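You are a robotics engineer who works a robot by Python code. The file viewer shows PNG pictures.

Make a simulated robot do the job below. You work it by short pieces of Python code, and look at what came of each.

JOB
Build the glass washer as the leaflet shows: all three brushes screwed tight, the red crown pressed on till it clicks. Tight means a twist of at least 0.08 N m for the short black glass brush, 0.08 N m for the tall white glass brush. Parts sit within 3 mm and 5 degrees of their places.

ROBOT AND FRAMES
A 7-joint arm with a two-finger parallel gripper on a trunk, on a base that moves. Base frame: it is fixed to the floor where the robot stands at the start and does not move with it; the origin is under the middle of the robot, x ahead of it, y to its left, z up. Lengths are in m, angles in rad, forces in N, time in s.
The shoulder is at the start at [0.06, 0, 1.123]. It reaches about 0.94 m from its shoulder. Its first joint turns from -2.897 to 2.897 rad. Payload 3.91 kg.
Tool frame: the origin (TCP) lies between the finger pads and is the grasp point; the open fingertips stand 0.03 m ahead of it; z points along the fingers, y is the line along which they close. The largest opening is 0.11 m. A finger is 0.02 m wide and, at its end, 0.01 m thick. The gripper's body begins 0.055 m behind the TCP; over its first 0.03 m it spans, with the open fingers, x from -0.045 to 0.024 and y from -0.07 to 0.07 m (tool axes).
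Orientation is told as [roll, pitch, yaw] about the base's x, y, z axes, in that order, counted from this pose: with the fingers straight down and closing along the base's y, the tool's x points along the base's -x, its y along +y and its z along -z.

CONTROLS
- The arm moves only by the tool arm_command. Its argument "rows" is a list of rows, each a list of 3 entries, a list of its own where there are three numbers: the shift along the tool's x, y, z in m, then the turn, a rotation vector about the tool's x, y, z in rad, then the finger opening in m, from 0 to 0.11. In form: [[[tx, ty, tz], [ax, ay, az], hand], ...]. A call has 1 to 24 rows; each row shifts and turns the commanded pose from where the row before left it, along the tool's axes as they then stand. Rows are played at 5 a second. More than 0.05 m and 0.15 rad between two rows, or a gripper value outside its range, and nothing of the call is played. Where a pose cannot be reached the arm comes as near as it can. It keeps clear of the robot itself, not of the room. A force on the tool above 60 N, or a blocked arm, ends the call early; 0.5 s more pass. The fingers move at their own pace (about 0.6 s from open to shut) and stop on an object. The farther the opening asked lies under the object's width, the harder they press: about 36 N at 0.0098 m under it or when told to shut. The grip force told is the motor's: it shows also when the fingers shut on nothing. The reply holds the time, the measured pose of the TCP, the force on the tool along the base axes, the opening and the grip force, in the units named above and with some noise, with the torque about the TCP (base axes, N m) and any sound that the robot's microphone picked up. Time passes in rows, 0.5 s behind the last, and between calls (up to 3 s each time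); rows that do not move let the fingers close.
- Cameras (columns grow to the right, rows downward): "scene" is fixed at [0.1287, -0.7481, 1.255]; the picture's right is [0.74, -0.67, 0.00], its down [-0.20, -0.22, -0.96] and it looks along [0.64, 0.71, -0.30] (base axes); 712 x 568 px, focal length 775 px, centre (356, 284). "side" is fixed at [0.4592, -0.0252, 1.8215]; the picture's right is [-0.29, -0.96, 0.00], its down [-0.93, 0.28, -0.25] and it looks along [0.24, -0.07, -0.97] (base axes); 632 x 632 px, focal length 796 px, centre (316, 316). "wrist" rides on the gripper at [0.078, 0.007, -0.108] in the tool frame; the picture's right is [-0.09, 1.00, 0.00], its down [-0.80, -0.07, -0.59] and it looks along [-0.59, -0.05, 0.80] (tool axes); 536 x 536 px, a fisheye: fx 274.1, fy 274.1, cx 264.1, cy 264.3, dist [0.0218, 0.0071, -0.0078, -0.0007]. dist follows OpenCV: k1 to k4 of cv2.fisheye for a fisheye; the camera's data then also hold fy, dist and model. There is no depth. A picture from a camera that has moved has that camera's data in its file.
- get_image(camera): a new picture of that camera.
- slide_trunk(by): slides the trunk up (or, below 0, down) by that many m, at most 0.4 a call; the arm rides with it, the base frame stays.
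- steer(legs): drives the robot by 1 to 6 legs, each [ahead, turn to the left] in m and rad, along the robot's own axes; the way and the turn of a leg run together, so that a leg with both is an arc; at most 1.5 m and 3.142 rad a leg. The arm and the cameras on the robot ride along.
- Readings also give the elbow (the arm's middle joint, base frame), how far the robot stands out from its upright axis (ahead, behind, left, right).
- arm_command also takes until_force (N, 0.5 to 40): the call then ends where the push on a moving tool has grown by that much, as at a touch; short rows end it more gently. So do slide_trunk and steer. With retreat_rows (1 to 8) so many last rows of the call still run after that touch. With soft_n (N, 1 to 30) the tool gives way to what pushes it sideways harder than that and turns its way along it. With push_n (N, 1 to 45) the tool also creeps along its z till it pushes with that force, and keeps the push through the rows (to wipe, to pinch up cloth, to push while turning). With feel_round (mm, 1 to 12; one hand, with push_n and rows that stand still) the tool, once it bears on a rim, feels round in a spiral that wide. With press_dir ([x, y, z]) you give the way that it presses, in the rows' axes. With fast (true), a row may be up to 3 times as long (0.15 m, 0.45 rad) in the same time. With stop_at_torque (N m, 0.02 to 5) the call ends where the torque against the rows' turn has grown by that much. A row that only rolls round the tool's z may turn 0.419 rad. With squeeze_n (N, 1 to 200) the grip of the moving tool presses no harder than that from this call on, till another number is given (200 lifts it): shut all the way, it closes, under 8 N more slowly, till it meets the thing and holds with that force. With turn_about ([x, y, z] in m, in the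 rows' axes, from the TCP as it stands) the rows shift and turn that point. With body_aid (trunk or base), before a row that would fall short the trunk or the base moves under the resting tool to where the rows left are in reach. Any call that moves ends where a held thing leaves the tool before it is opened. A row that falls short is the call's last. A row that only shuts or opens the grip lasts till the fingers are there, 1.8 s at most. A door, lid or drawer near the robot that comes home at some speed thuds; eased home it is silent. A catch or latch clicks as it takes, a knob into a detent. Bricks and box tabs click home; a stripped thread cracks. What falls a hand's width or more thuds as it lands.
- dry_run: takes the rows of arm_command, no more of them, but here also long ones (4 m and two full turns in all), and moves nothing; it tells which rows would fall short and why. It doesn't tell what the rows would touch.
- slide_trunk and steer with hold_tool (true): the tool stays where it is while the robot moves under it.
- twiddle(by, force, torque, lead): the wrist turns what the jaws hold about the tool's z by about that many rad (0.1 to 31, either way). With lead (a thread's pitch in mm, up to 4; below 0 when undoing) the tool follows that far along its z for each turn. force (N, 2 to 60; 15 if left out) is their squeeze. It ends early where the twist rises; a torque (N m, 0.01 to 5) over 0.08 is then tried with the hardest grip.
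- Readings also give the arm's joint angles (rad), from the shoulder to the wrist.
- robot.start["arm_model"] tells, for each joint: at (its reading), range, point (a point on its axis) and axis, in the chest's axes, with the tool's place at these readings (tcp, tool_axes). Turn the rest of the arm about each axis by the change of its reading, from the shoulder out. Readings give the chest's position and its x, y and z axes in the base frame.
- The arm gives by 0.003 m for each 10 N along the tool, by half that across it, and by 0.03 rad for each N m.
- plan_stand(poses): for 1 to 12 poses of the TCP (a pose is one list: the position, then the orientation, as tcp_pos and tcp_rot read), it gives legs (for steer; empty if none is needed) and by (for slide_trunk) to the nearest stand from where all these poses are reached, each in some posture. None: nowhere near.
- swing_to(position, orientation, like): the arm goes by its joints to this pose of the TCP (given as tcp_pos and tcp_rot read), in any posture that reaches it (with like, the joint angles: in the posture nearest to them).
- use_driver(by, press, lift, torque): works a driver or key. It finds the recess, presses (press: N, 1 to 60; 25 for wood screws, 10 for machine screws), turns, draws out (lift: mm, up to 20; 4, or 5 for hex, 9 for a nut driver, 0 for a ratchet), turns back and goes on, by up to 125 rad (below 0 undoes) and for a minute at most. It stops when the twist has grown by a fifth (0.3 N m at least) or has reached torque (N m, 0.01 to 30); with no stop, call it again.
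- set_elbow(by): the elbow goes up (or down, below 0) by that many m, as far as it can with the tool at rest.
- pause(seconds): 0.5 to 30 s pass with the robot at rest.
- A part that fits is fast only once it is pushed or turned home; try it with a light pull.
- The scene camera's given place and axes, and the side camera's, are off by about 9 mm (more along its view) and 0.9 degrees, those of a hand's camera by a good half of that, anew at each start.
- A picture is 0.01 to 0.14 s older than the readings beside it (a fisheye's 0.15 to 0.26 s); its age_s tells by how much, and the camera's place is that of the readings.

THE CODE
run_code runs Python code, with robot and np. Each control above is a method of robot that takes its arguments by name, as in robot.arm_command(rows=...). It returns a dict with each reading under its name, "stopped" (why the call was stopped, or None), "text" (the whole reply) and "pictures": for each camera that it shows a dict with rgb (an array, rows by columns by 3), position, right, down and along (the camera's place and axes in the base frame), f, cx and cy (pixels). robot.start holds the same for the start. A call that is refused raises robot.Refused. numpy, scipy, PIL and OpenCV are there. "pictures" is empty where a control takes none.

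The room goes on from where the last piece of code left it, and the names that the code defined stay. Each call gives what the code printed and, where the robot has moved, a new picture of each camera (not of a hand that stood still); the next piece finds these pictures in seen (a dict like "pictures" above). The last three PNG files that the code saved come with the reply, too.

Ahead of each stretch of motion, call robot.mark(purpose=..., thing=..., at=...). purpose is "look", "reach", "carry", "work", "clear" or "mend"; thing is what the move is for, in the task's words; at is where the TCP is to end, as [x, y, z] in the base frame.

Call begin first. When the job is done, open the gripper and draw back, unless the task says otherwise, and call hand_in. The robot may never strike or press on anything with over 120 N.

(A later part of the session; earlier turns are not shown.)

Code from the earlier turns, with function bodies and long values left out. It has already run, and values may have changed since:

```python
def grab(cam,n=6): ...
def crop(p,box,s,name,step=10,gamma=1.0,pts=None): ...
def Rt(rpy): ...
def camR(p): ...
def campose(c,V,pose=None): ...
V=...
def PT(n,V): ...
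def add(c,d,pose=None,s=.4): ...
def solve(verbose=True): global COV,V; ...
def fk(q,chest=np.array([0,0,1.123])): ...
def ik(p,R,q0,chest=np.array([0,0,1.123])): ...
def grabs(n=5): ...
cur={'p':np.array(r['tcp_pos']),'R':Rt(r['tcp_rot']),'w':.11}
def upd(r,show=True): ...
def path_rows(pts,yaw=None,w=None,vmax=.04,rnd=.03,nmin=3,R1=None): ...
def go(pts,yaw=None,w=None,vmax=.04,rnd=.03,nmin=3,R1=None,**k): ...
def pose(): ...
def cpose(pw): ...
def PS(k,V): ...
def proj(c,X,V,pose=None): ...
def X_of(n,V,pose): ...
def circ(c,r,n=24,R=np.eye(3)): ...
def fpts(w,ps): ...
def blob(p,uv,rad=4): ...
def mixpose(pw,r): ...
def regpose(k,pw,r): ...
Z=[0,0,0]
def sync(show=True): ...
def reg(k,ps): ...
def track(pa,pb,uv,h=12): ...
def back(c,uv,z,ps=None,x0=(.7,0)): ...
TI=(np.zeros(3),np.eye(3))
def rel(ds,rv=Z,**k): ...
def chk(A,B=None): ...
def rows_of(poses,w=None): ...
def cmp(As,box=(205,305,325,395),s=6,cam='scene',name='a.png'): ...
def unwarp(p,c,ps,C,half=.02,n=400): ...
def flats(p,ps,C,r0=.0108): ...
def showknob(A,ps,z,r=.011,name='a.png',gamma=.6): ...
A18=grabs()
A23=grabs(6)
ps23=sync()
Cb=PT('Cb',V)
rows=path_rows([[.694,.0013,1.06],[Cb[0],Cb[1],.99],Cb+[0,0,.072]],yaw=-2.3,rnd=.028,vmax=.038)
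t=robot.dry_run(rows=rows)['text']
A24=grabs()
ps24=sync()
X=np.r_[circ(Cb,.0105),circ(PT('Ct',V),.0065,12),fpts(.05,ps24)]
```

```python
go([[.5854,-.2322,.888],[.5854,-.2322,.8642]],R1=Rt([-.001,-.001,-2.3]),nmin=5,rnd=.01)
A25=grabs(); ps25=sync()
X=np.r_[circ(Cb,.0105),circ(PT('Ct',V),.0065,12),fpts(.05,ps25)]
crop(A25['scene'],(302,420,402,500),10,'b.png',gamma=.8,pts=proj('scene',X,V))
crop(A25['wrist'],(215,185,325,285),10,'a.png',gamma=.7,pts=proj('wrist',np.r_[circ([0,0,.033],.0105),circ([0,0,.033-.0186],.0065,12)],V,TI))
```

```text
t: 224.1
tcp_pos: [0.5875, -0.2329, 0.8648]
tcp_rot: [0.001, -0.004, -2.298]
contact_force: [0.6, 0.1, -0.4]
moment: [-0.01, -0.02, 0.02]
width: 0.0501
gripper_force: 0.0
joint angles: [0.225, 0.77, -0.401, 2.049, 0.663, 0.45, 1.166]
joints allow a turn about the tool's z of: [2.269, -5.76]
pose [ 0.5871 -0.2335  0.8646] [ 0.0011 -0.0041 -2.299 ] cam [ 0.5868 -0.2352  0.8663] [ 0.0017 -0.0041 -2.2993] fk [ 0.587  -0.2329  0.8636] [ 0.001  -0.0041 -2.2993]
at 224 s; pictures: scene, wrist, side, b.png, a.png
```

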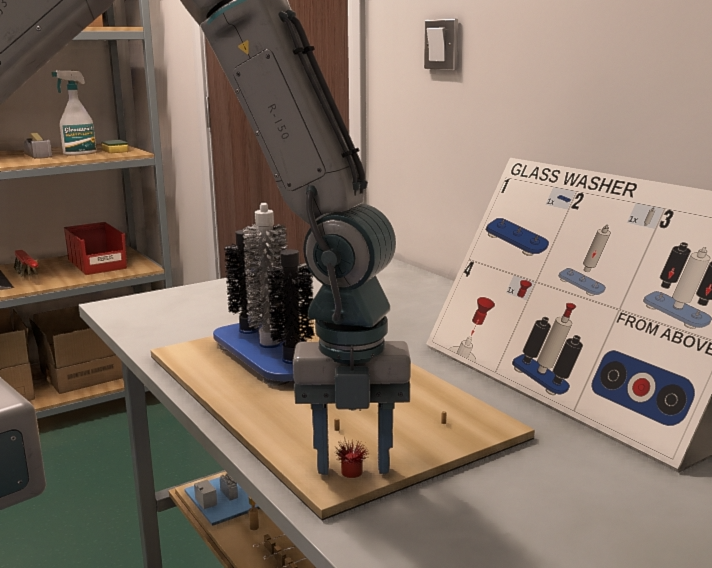

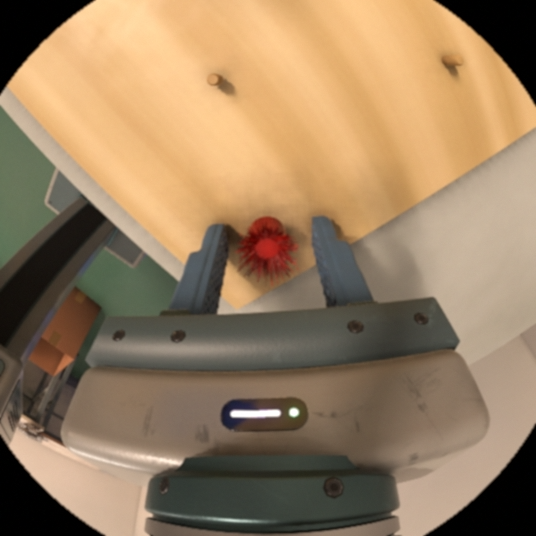

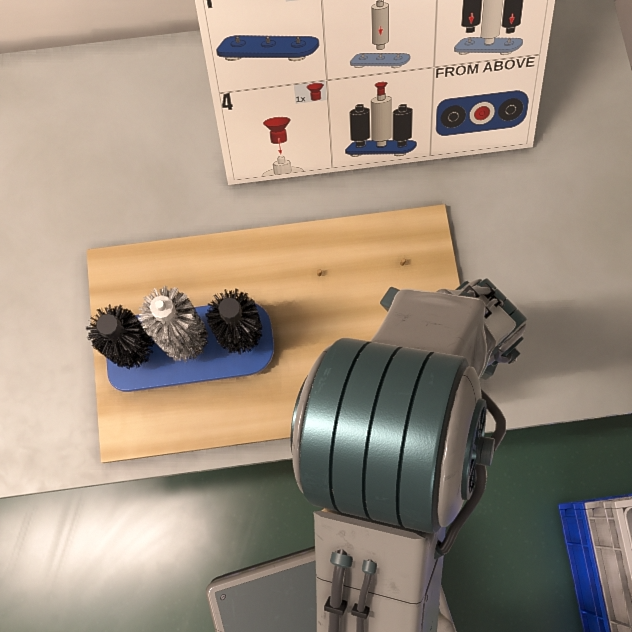

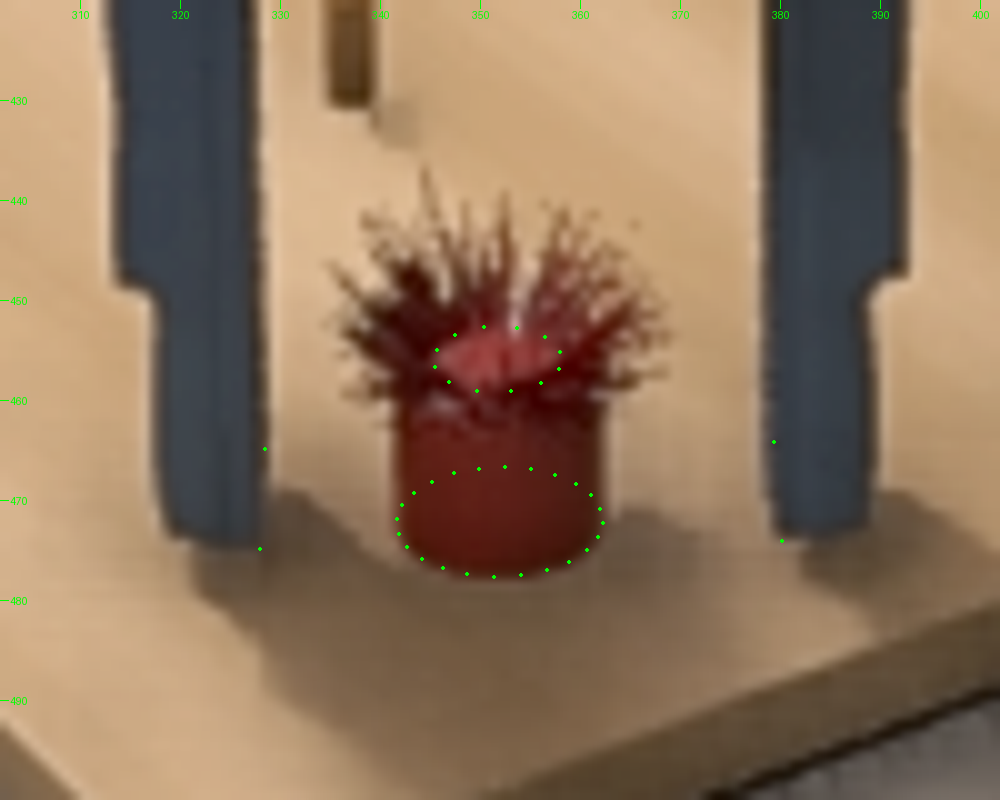

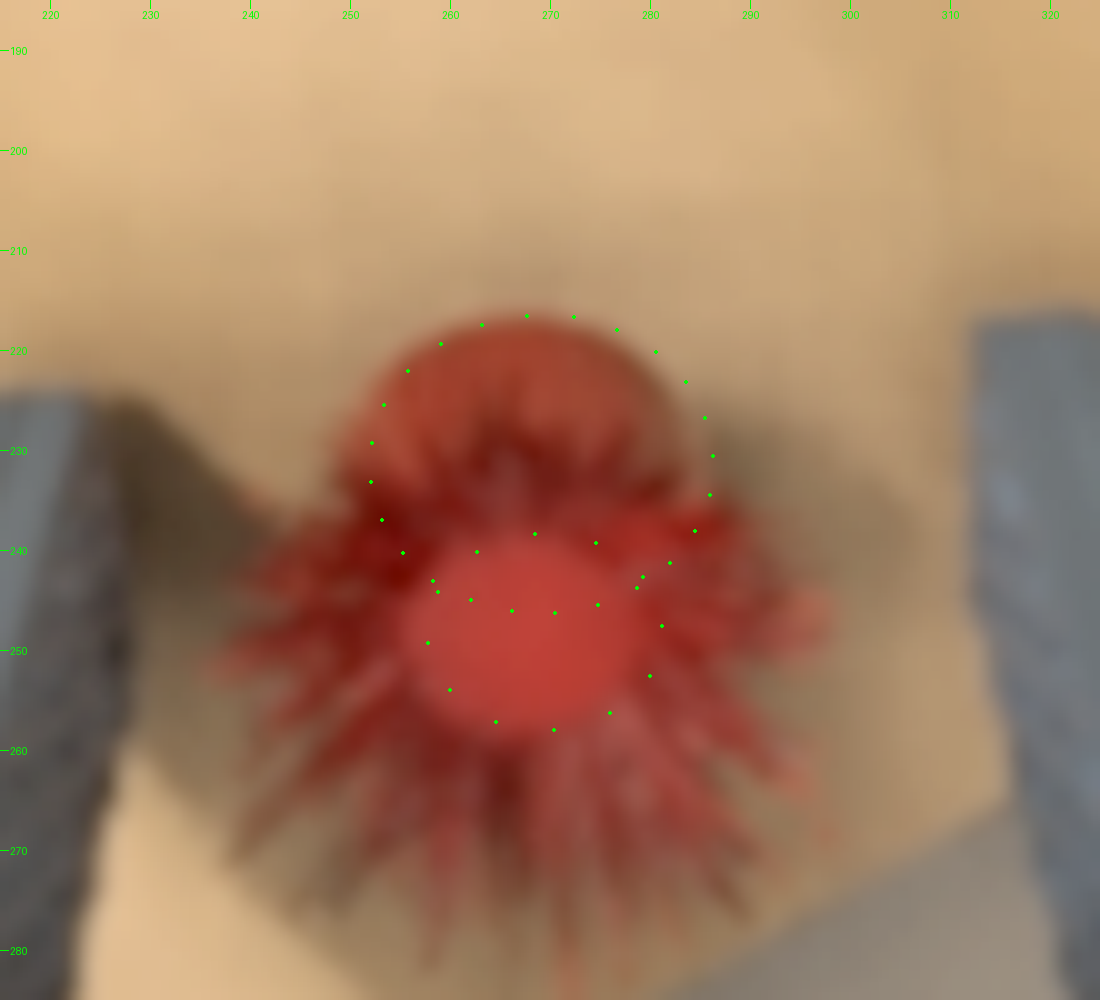

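```python
r=upd(robot.arm_command(rows=[[[0,-.0012,0],Z,0.0],[Z,Z,0.0],[Z,Z,0.0],[Z,Z,0.0]],squeeze_n=30)); cur['w']=0.0
A26=grabs(4); ps26=sync()
X=np.r_[circ(Cb,.0105),circ(PT('Ct',V),.0065,12),fpts(r['width'],ps26)]
crop(A26['scene'],(302,420,402,500),10,'b.png',gamma=.8,pts=proj('scene',X,V))
crop(A26['wrist'],(215,185,325,285),10,'a.png',gamma=.7,pts=proj('wrist',np.r_[circ([0,0,.033],.0105),circ([0,0,.033-.0186],.0065,12)],V,TI))
```

```text
t: 225.0
tcp_pos: [0.585, -0.2311, 0.8649]
tcp_rot: [0.003, -0.004, -2.298]
contact_force: [0.3, 0.3, 0.4]
mean force: [0.05, 0.24, 0.49]
moment: [0.05, -0.01, 0.03]
width: 0.0274
gripper_force: 27.7
joint angles: [0.225, 0.764, -0.4, 2.058, 0.667, 0.443, 1.164]
joints allow a turn about the tool's z of: [2.269, -5.76]
pose [ 0.5854 -0.2317  0.865 ] [ 0.0034 -0.0037 -2.3005] cam [ 0.5859 -0.2319  0.866 ] [ 0.0016 -0.0038 -2.2989] fk [ 0.5854 -0.232   0.8646] [ 0.0045 -0.0036 -2.3026]
at 225 s; pictures: scene, wrist, side, b.png, a.png
```

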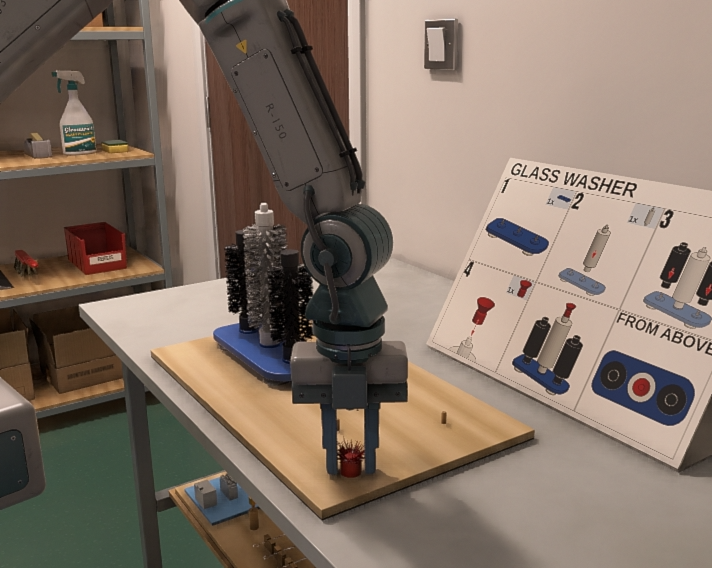

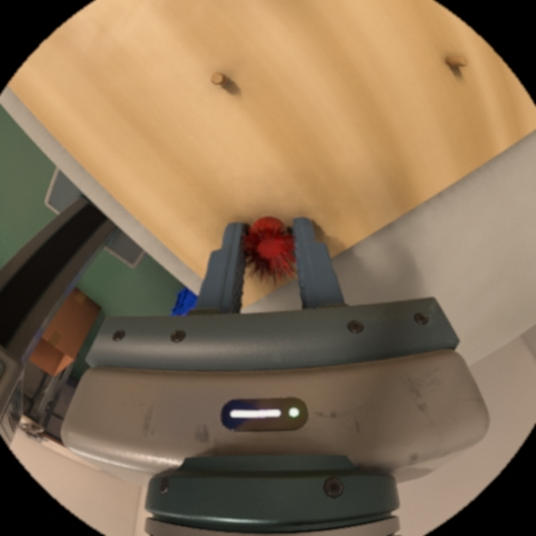

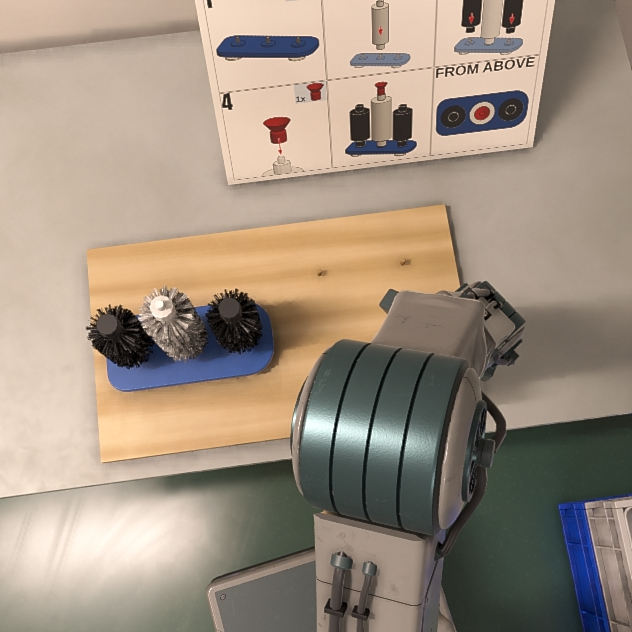

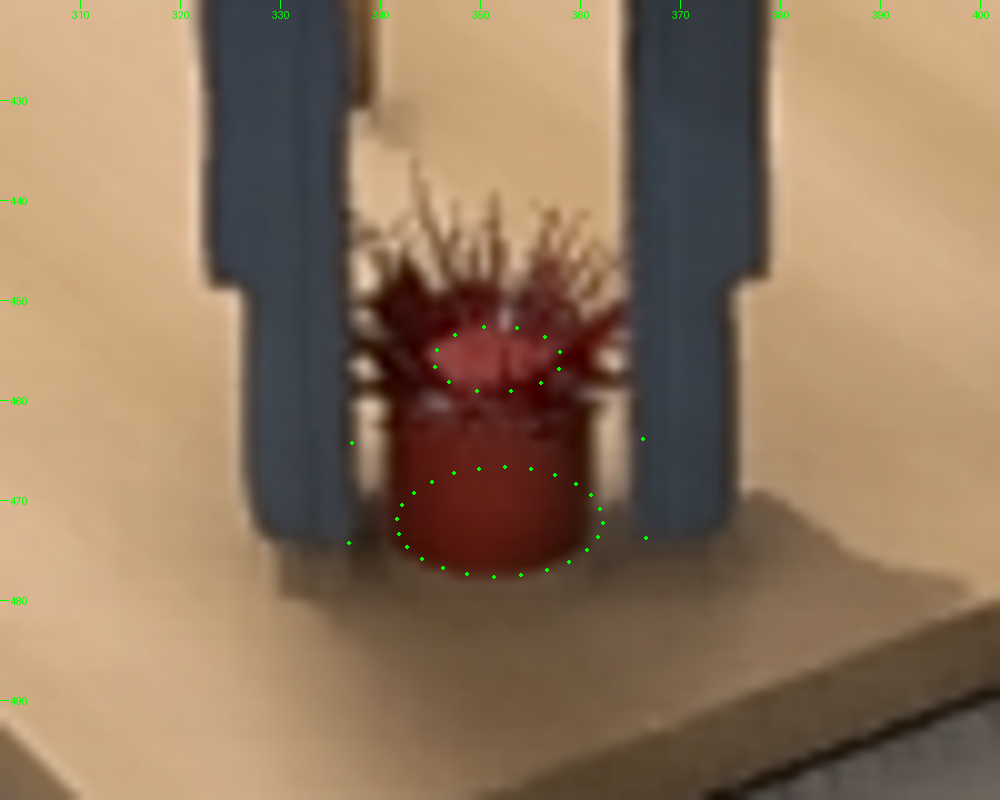

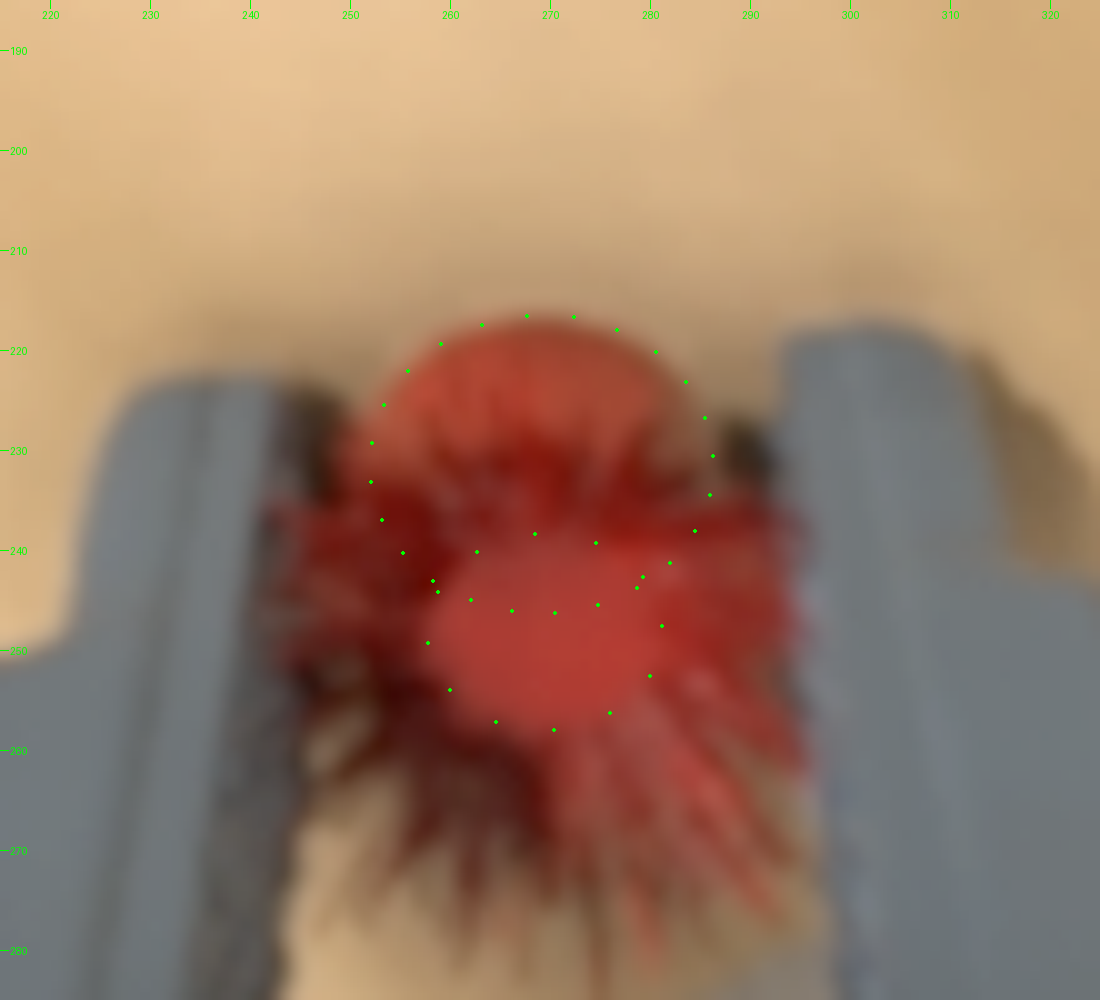

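```python
PEG=np.array([.7038,.0667,PT('B2',V)[2]+V['h'][2]]); print(PEG)
robot.mark(purpose="carry",thing="red crown",at=(PEG+[0,0,.033]).tolist())
go([np.r_[ps26[0][:2],.93],[.625,-.13,1.112],np.r_[PEG[:2],1.112],PEG+[0,0,.039]],R1=Rt([.001,-.002,-2.3]),rnd=.04,vmax=.036)
A27=grabs(6); ps27=sync()
SH=PT('B2',V)+[0,0,V['h'][1]]
X=np.r_[circ(SH,.0113),circ(ps27[0]+ps27[1]@[0,0,.033],.0105),fpts(.0274,ps27)]
crop(A27['scene'],(235,170,295,230),16,'b.png',gamma=.7,pts=proj('scene',X,V))
crop(A27['wrist'],(215,185,325,285),10,'a.png',gamma=.7,pts=np.r_[proj('wrist',np.r_[circ([0,0,.033],.0105),circ([0,0,.033-.0186],.0065,12)],V,TI),proj('wrist',circ(np.r_[ps27[0][:2],SH[2]],.0113),V,ps27)])
X=np.r_[circ(PT('B1',V)+[0,0,V['h'][0]],.011),circ(PT('B3',V)+[0,0,V['h'][0]],.011)]
crop(A27['wrist'],(160,90,370,300),5,'c.png',gamma=.7,pts=proj('wrist',X,V,ps27))
```

```text
[0.7038 0.0667 1.0482]
t: 229.7
tcp_pos: [0.7028, 0.0653, 1.0887]
tcp_rot: [0.001, 0.001, -2.3]
contact_force: [-0.2, -0.7, 0.0]
moment: [0.02, 0.03, 0.01]
width: 0.0265
gripper_force: 25.4
joint angles: [-0.6, 0.463, -0.614, 1.763, 0.309, 1.009, 2.173]
joints allow a turn about the tool's z of: [1.396, -6.283]
pose [0.7028 0.0648 1.089 ] [ 0.0023  0.0022 -2.3012] cam [0.7024 0.0654 1.0906] [ 0.0021  0.0021 -2.299 ] fk [0.7031 0.0643 1.0883] [ 0.003   0.0029 -2.303 ]
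at 230 s; pictures: scene, wrist, side, b.png, a.png, c.png
```

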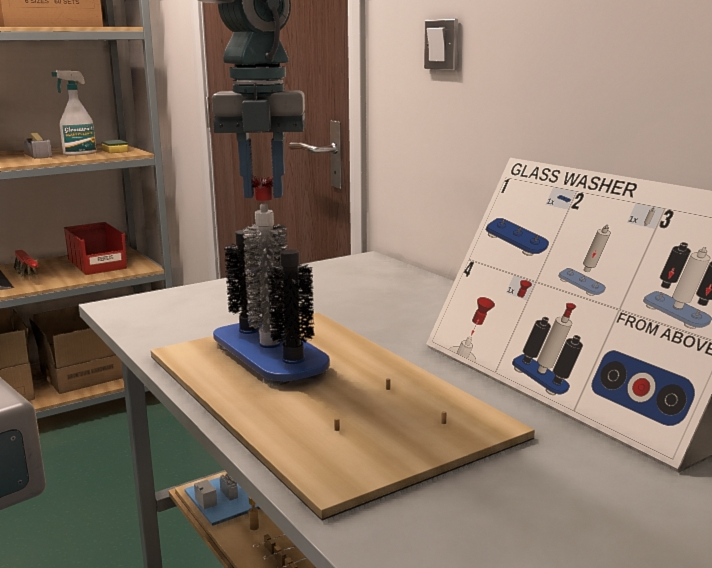

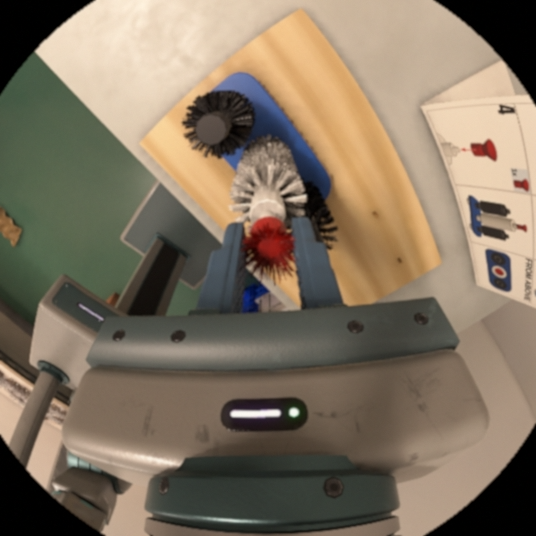

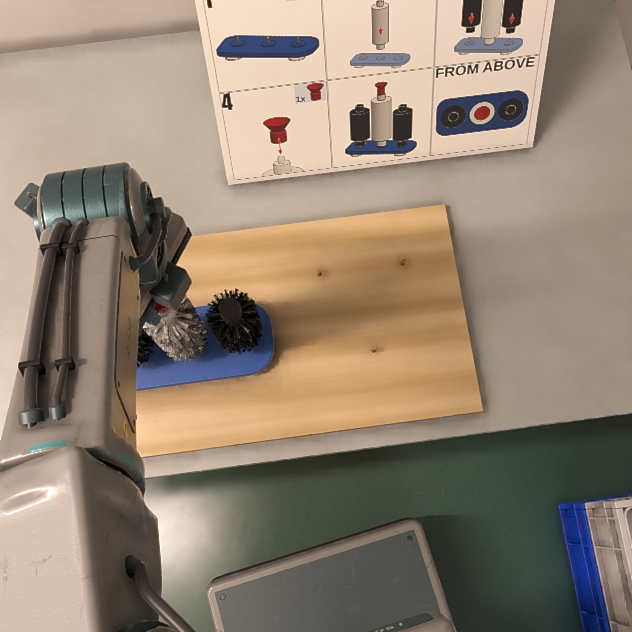

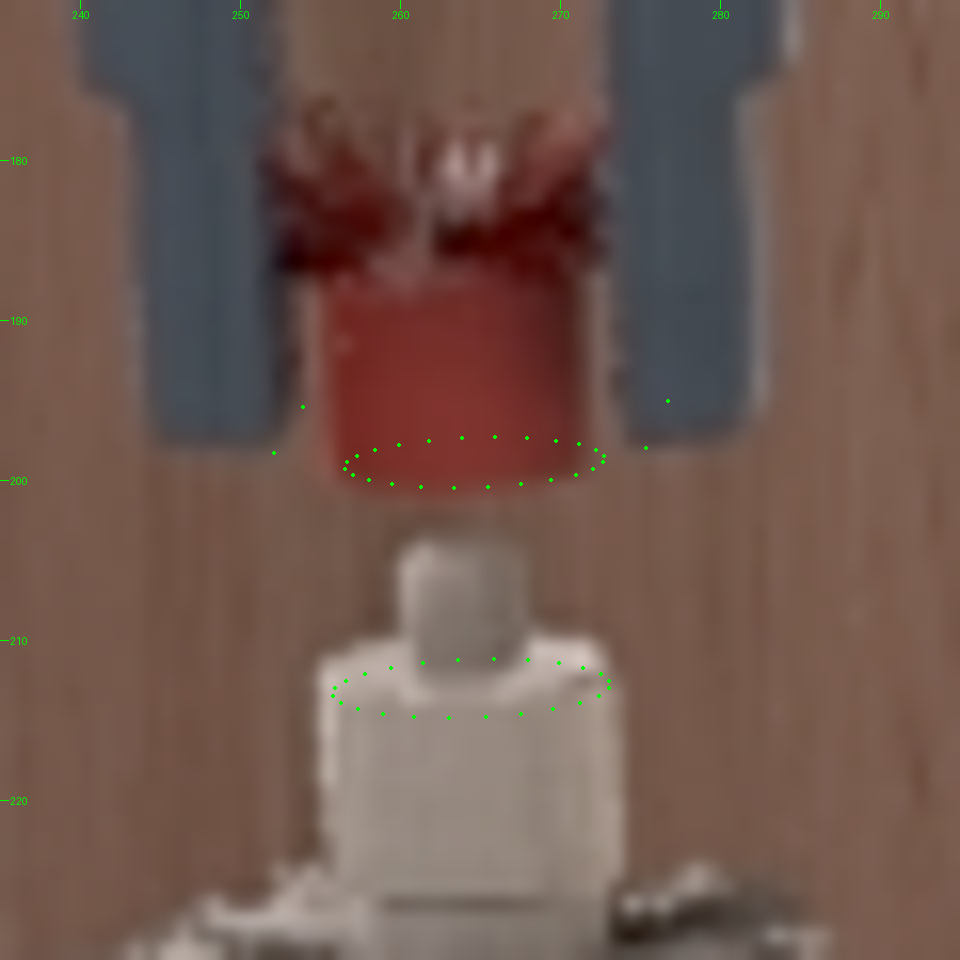

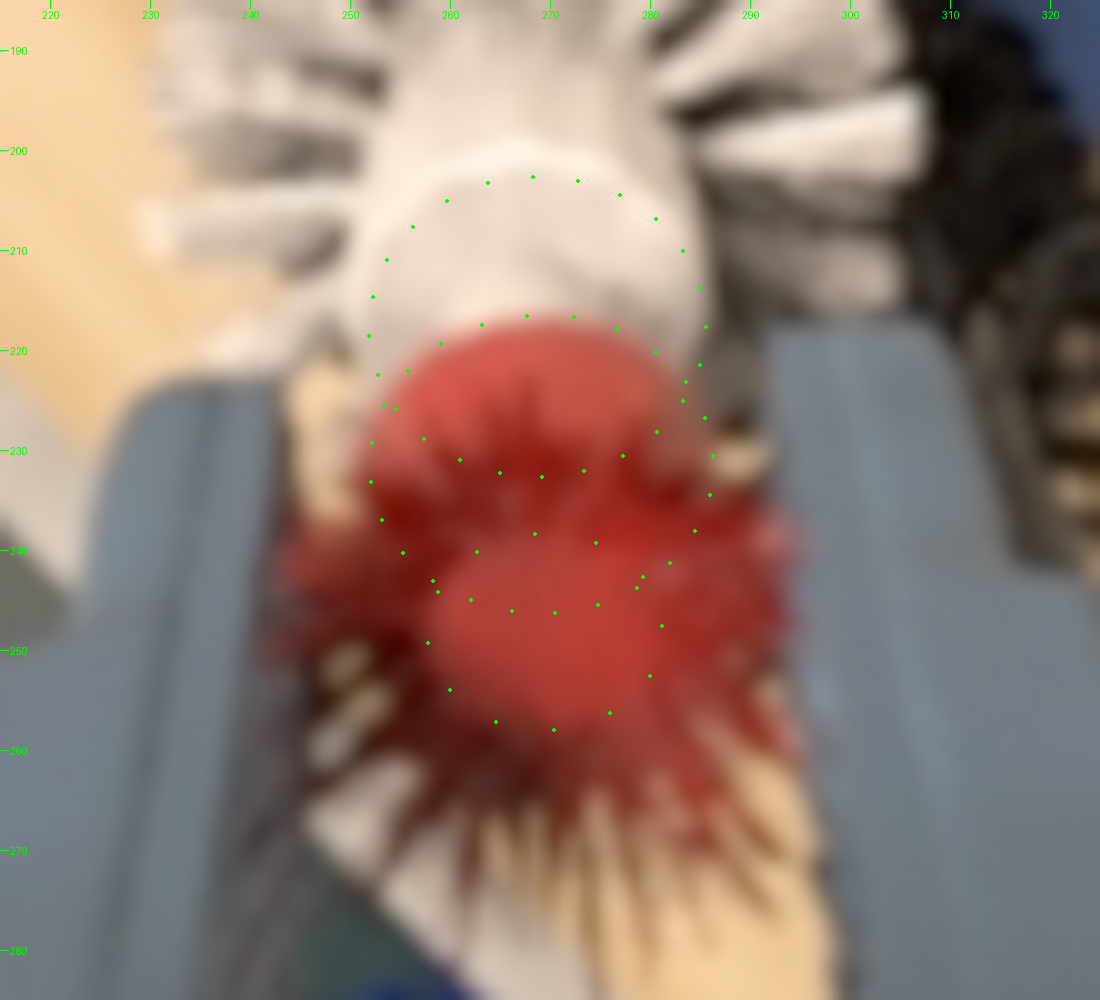

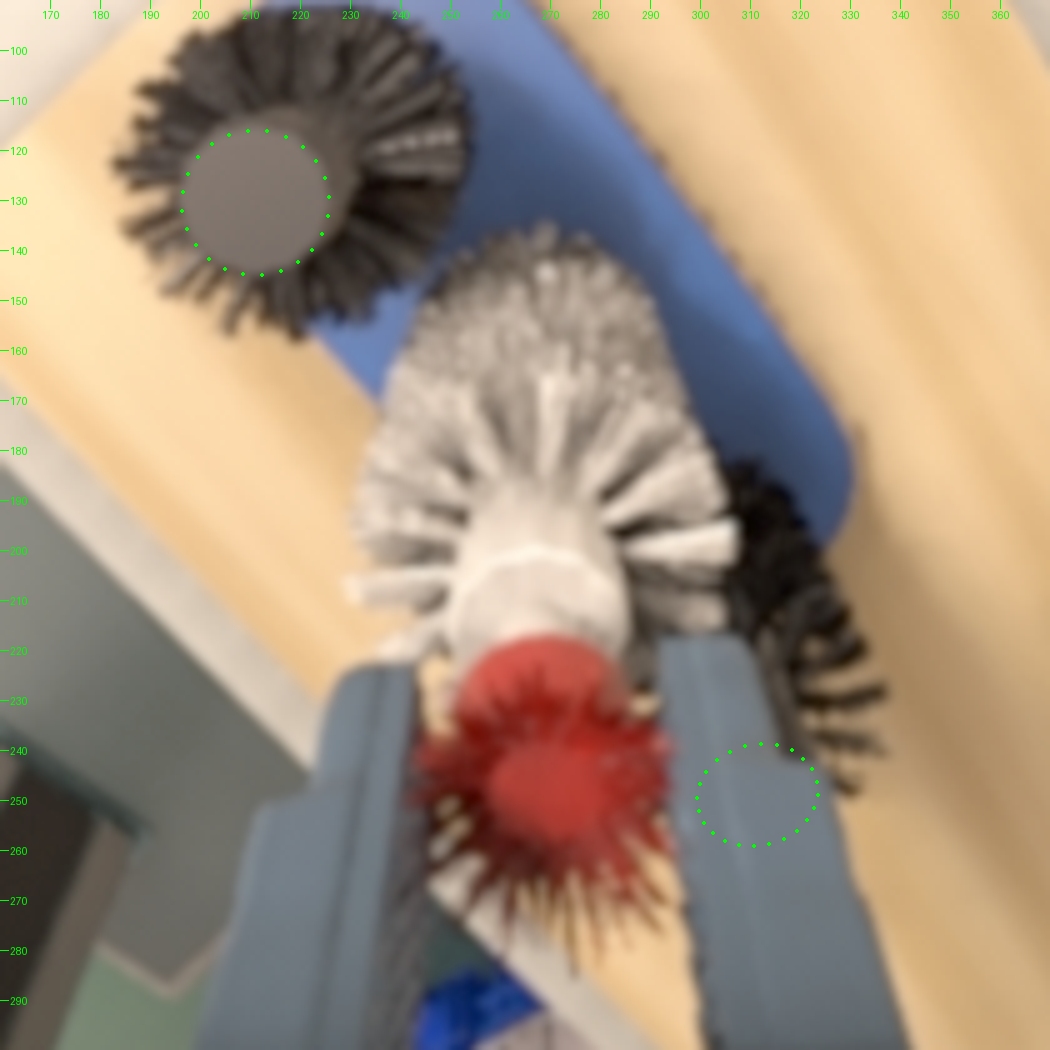

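```python
upd(robot.arm_command(rows=[[[.0019,-.0001,.002],Z,0.0]]+[[[0,0,.002],Z,0.0]]*8,until_force=4))
A28=grabs(5); ps28=sync()
X=np.r_[circ(SH,.0113),circ(ps28[0]+ps28[1]@[0,0,.033],.0105),fpts(.0265,ps28)]
crop(A28['scene'],(235,170,295,230),16,'b.png',gamma=.7,pts=proj('scene',X,V))
crop(A28['wrist'],(215,185,325,285),10,'a.png',gamma=.7,pts=np.r_[proj('wrist',np.r_[circ([0,0,.033],.0105),circ([0,0,.033-.0186],.0065,12)],V,TI),proj('wrist',circ(np.r_[ps28[0][:2],SH[2]+.001],.012),V,ps28)])
```

```text
t: 232.2
tcp_pos: [0.704, 0.0681, 1.0723]
tcp_rot: [0.001, 0.001, -2.3]
contact_force: [-1.9, 0.7, -0.2]
moment: [-0.02, -0.05, -0.02]
width: 0.0265
gripper_force: 25.8
joint angles: [-0.593, 0.489, -0.602, 1.777, 0.326, 0.972, 2.164]
joints allow a turn about the tool's z of: [1.396, -6.283]
heard: snap
stopped in row 9: the force on the tool changed by as much as was asked; the commanded pose now lies on the row's line, as far along as the tool got
pose [0.7043 0.067  1.0723] [ 0.0034  0.0022 -2.3014] cam [0.704  0.0678 1.0742] [ 0.0038  0.0036 -2.2991] fk [0.7046 0.0662 1.0714] [ 0.0044  0.0021 -2.3033]
at 232 s; pictures: scene, wrist, side, b.png, a.png
```

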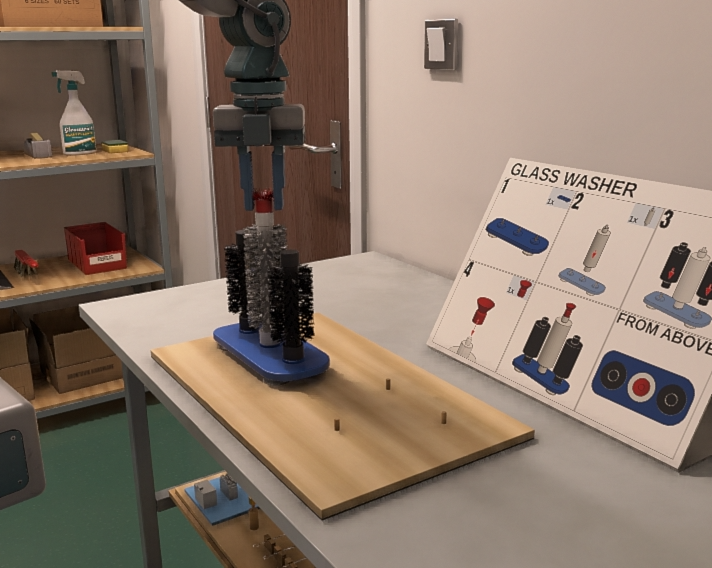

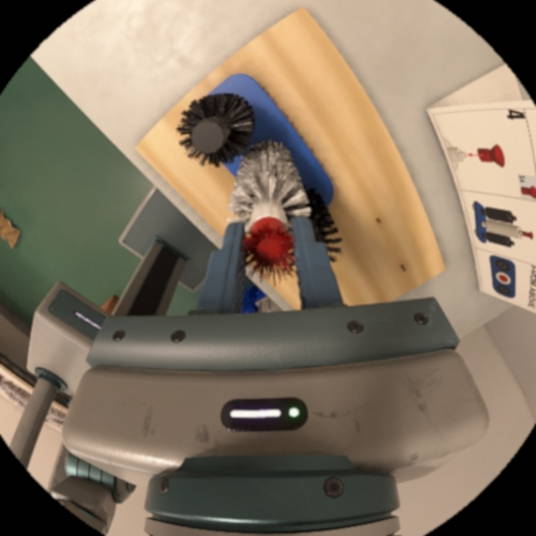

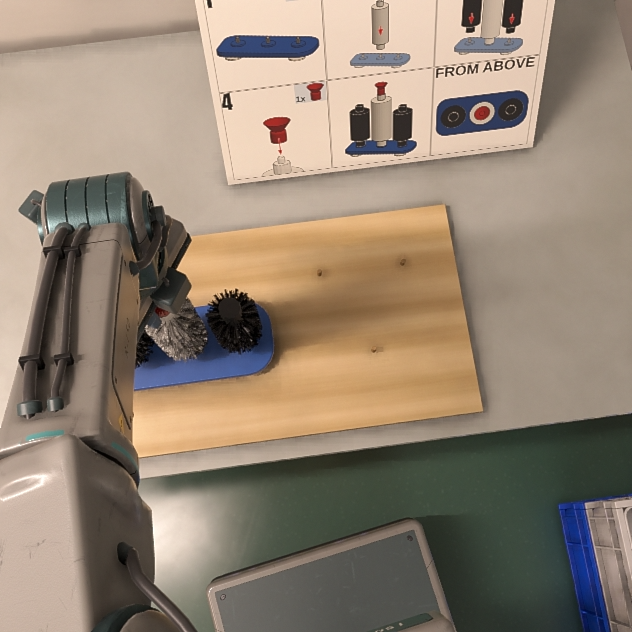

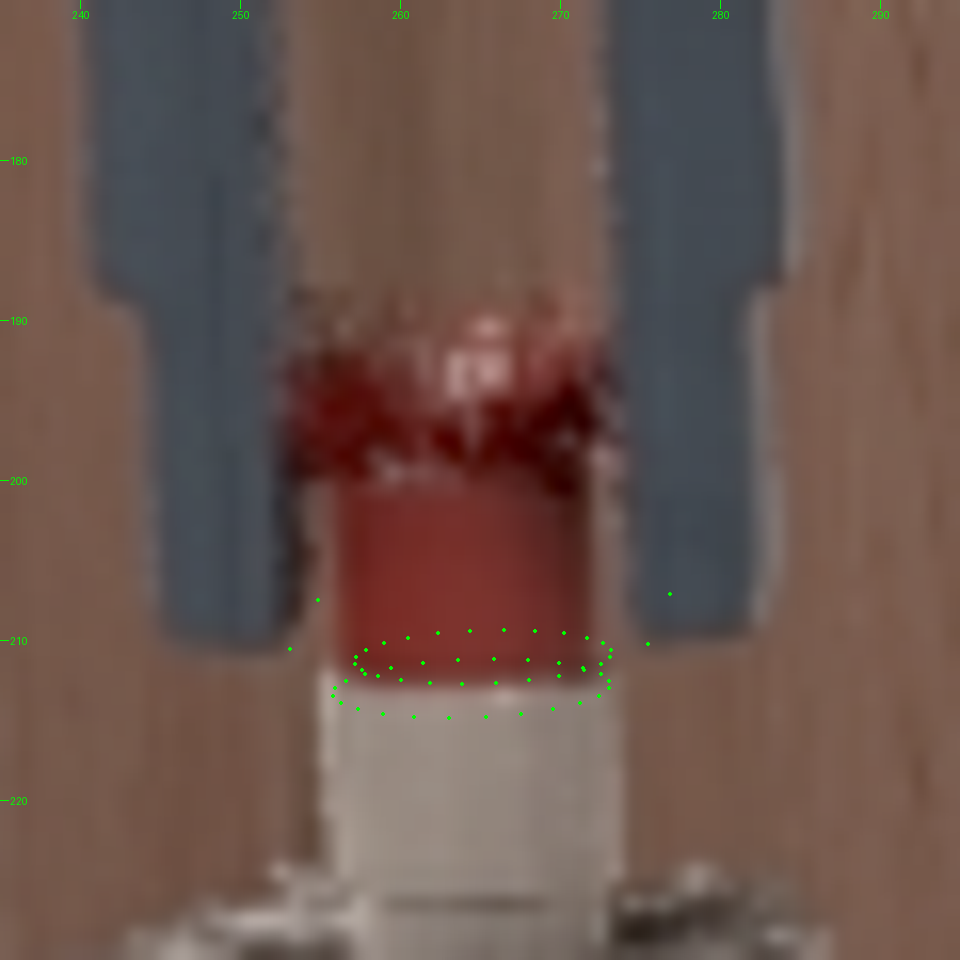

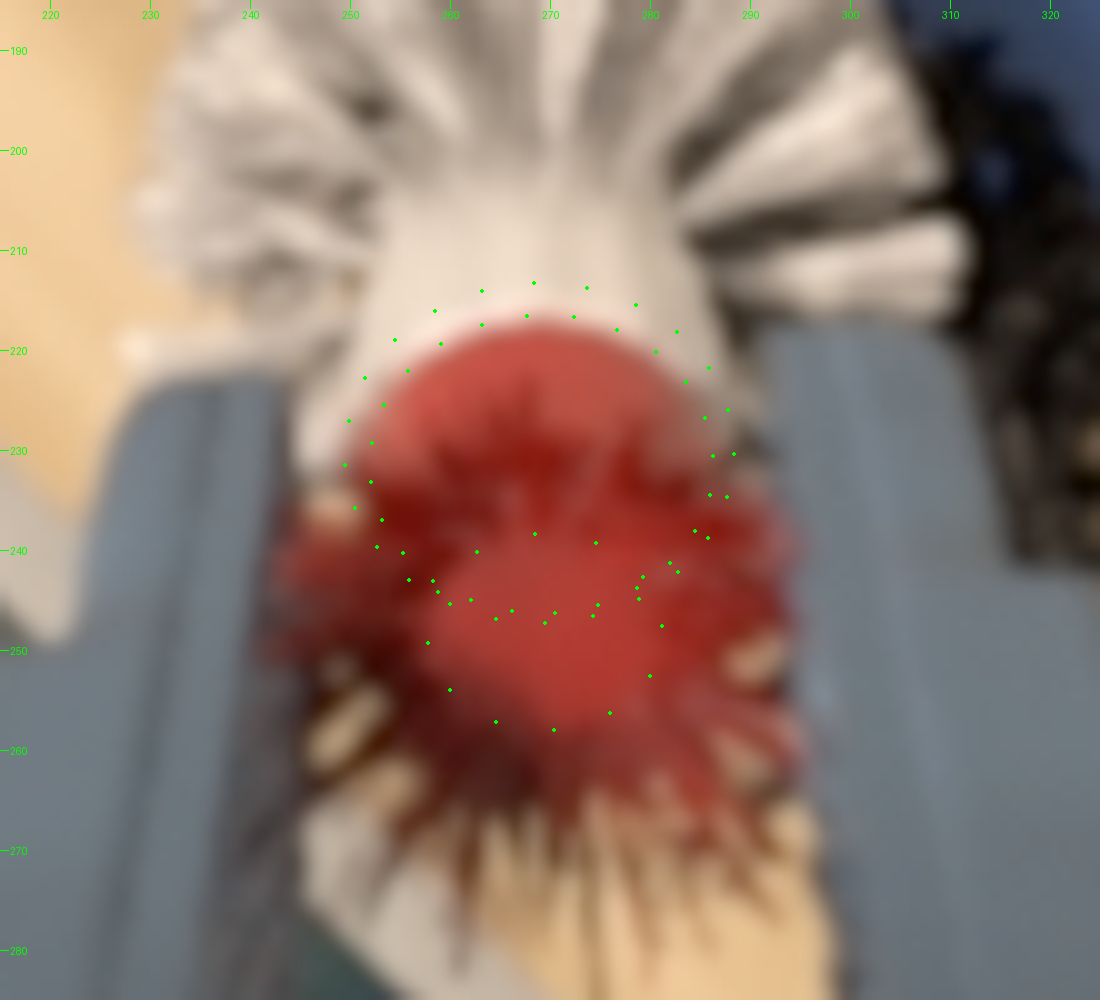

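```python
robot.mark(purpose="work",thing="red crown",at=[.704,.067,1.0715])
upd(robot.arm_command(rows=[[[0,0,.001],Z,0.0]]*4,until_force=10))
A29=grabs(4); ps29=sync()
cmp([A28,A29],(235,170,295,230),10)
```

```text
t: 233.2
tcp_pos: [0.7041, 0.068, 1.0723]
tcp_rot: [0.001, 0.003, -2.3]
contact_force: [-2.5, 1.1, 7.6]
moment: [0.01, 0.04, 0.02]
width: 0.0265
gripper_force: 25.5
joint angles: [-0.592, 0.492, -0.6, 1.775, 0.328, 0.974, 2.161]
joints allow a turn about the tool's z of: [1.396, -6.283]
pose [0.7045 0.0675 1.0718] [ 0.0018  0.0024 -2.2998] cam [0.7041 0.0677 1.0741] [ 0.003   0.0044 -2.2989] fk [0.7048 0.0671 1.0705] [ 0.0015  0.0011 -2.3001]
at 233 s; pictures: scene, wrist, side, a.png
```

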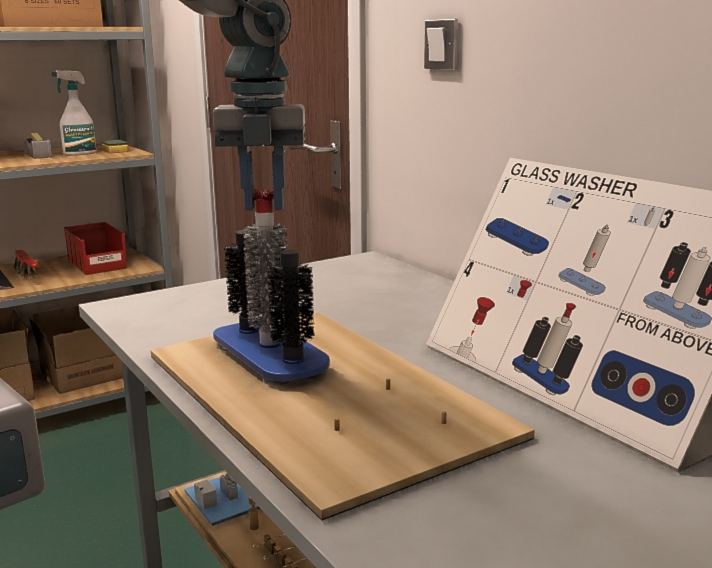

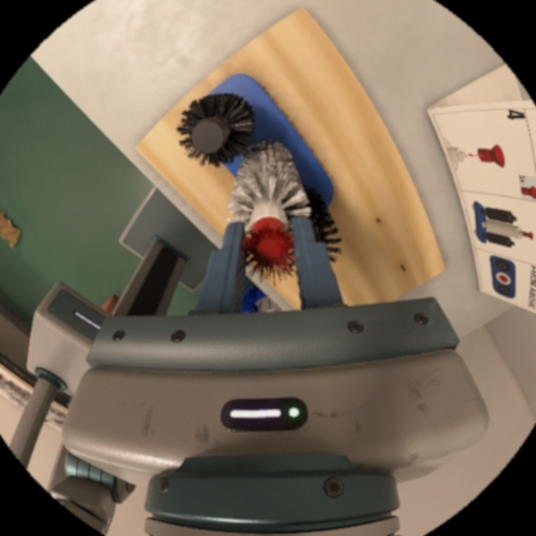

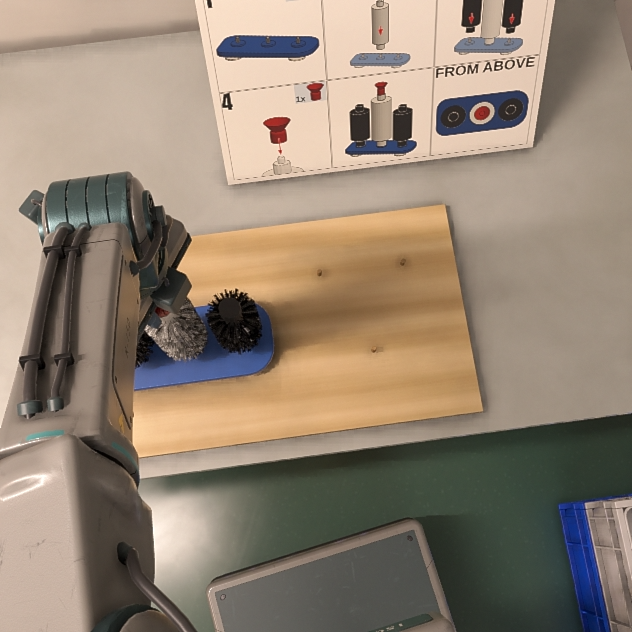

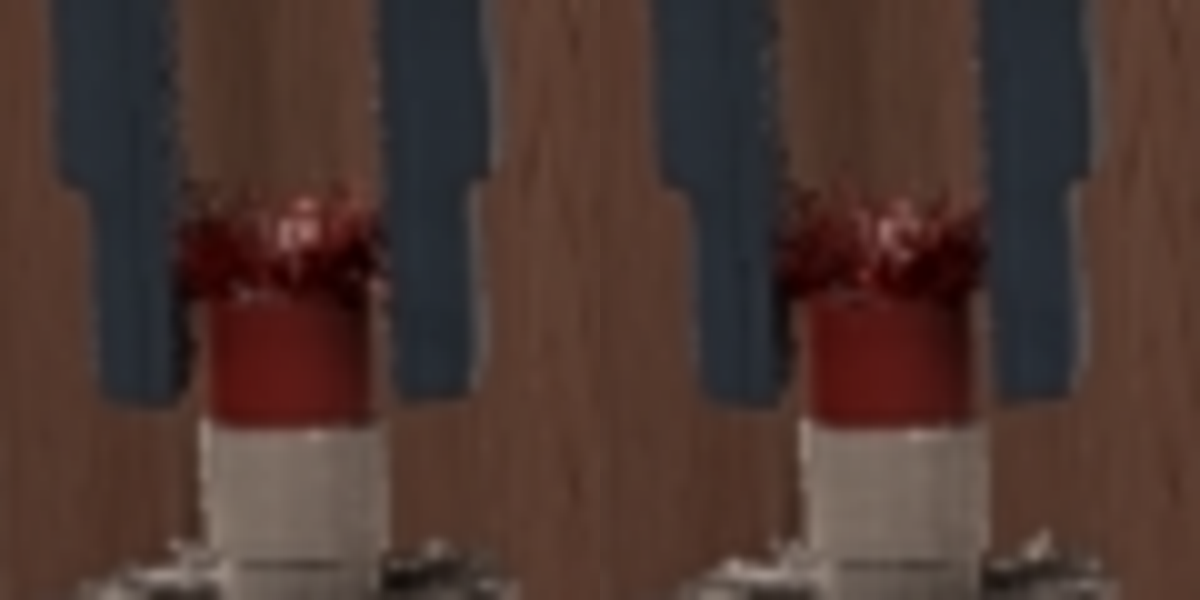

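```python
upd(robot.arm_command(rows=[[[0,0,-.003],Z,0.0],[[0,0,-.0015],Z,0.0],[[0,0,-.001],Z,0.0],[Z,Z,0.0],[Z,Z,0.0],[Z,Z,0.0]]))
A30=grabs(4); ps30=sync(); chk(A30,A29)
cmp([A29,A30],(235,170,295,230),10)
```

```text
t: 234.5
tcp_pos: [0.7057, 0.0673, 1.0715]
tcp_rot: [-0.001, -0.001, -2.3]
contact_force: [-1.7, 1.5, -5.6]
mean force: [-1.84, 0.65, -4.28]
moment: [0.01, 0.05, 0.02]
width: 0.0265
gripper_force: 26.0
joint angles: [-0.59, 0.492, -0.6, 1.77, 0.328, 0.979, 2.161]
joints allow a turn about the tool's z of: [1.396, -6.283]
pose [0.7056 0.0668 1.072 ] [ 0.0002  0.0008 -2.3003] cam [0.7051 0.0663 1.0725] [ 0.0003  0.0008 -2.2997] fk [0.7058 0.0667 1.0719] [ 0.0008  0.0017 -2.3007]
scene [array([ 0.0939, -0.2582]), array([-0.037 , -0.3834]), array([-0.0021, -0.0163]), array([0.0155, 0.0073]), array([-0.0067, -0.0014]), array([-0.0505,  0.0058])]
side [array([ 0.4847, -0.9286]), array([-0.1458, -0.2327]), array([-0.4288,  0.132 ]), array([-0.0279, -0.0385]), array([ 0.0004, -0.0082])]
at 235 s; pictures: scene, wrist, side, a.png
```

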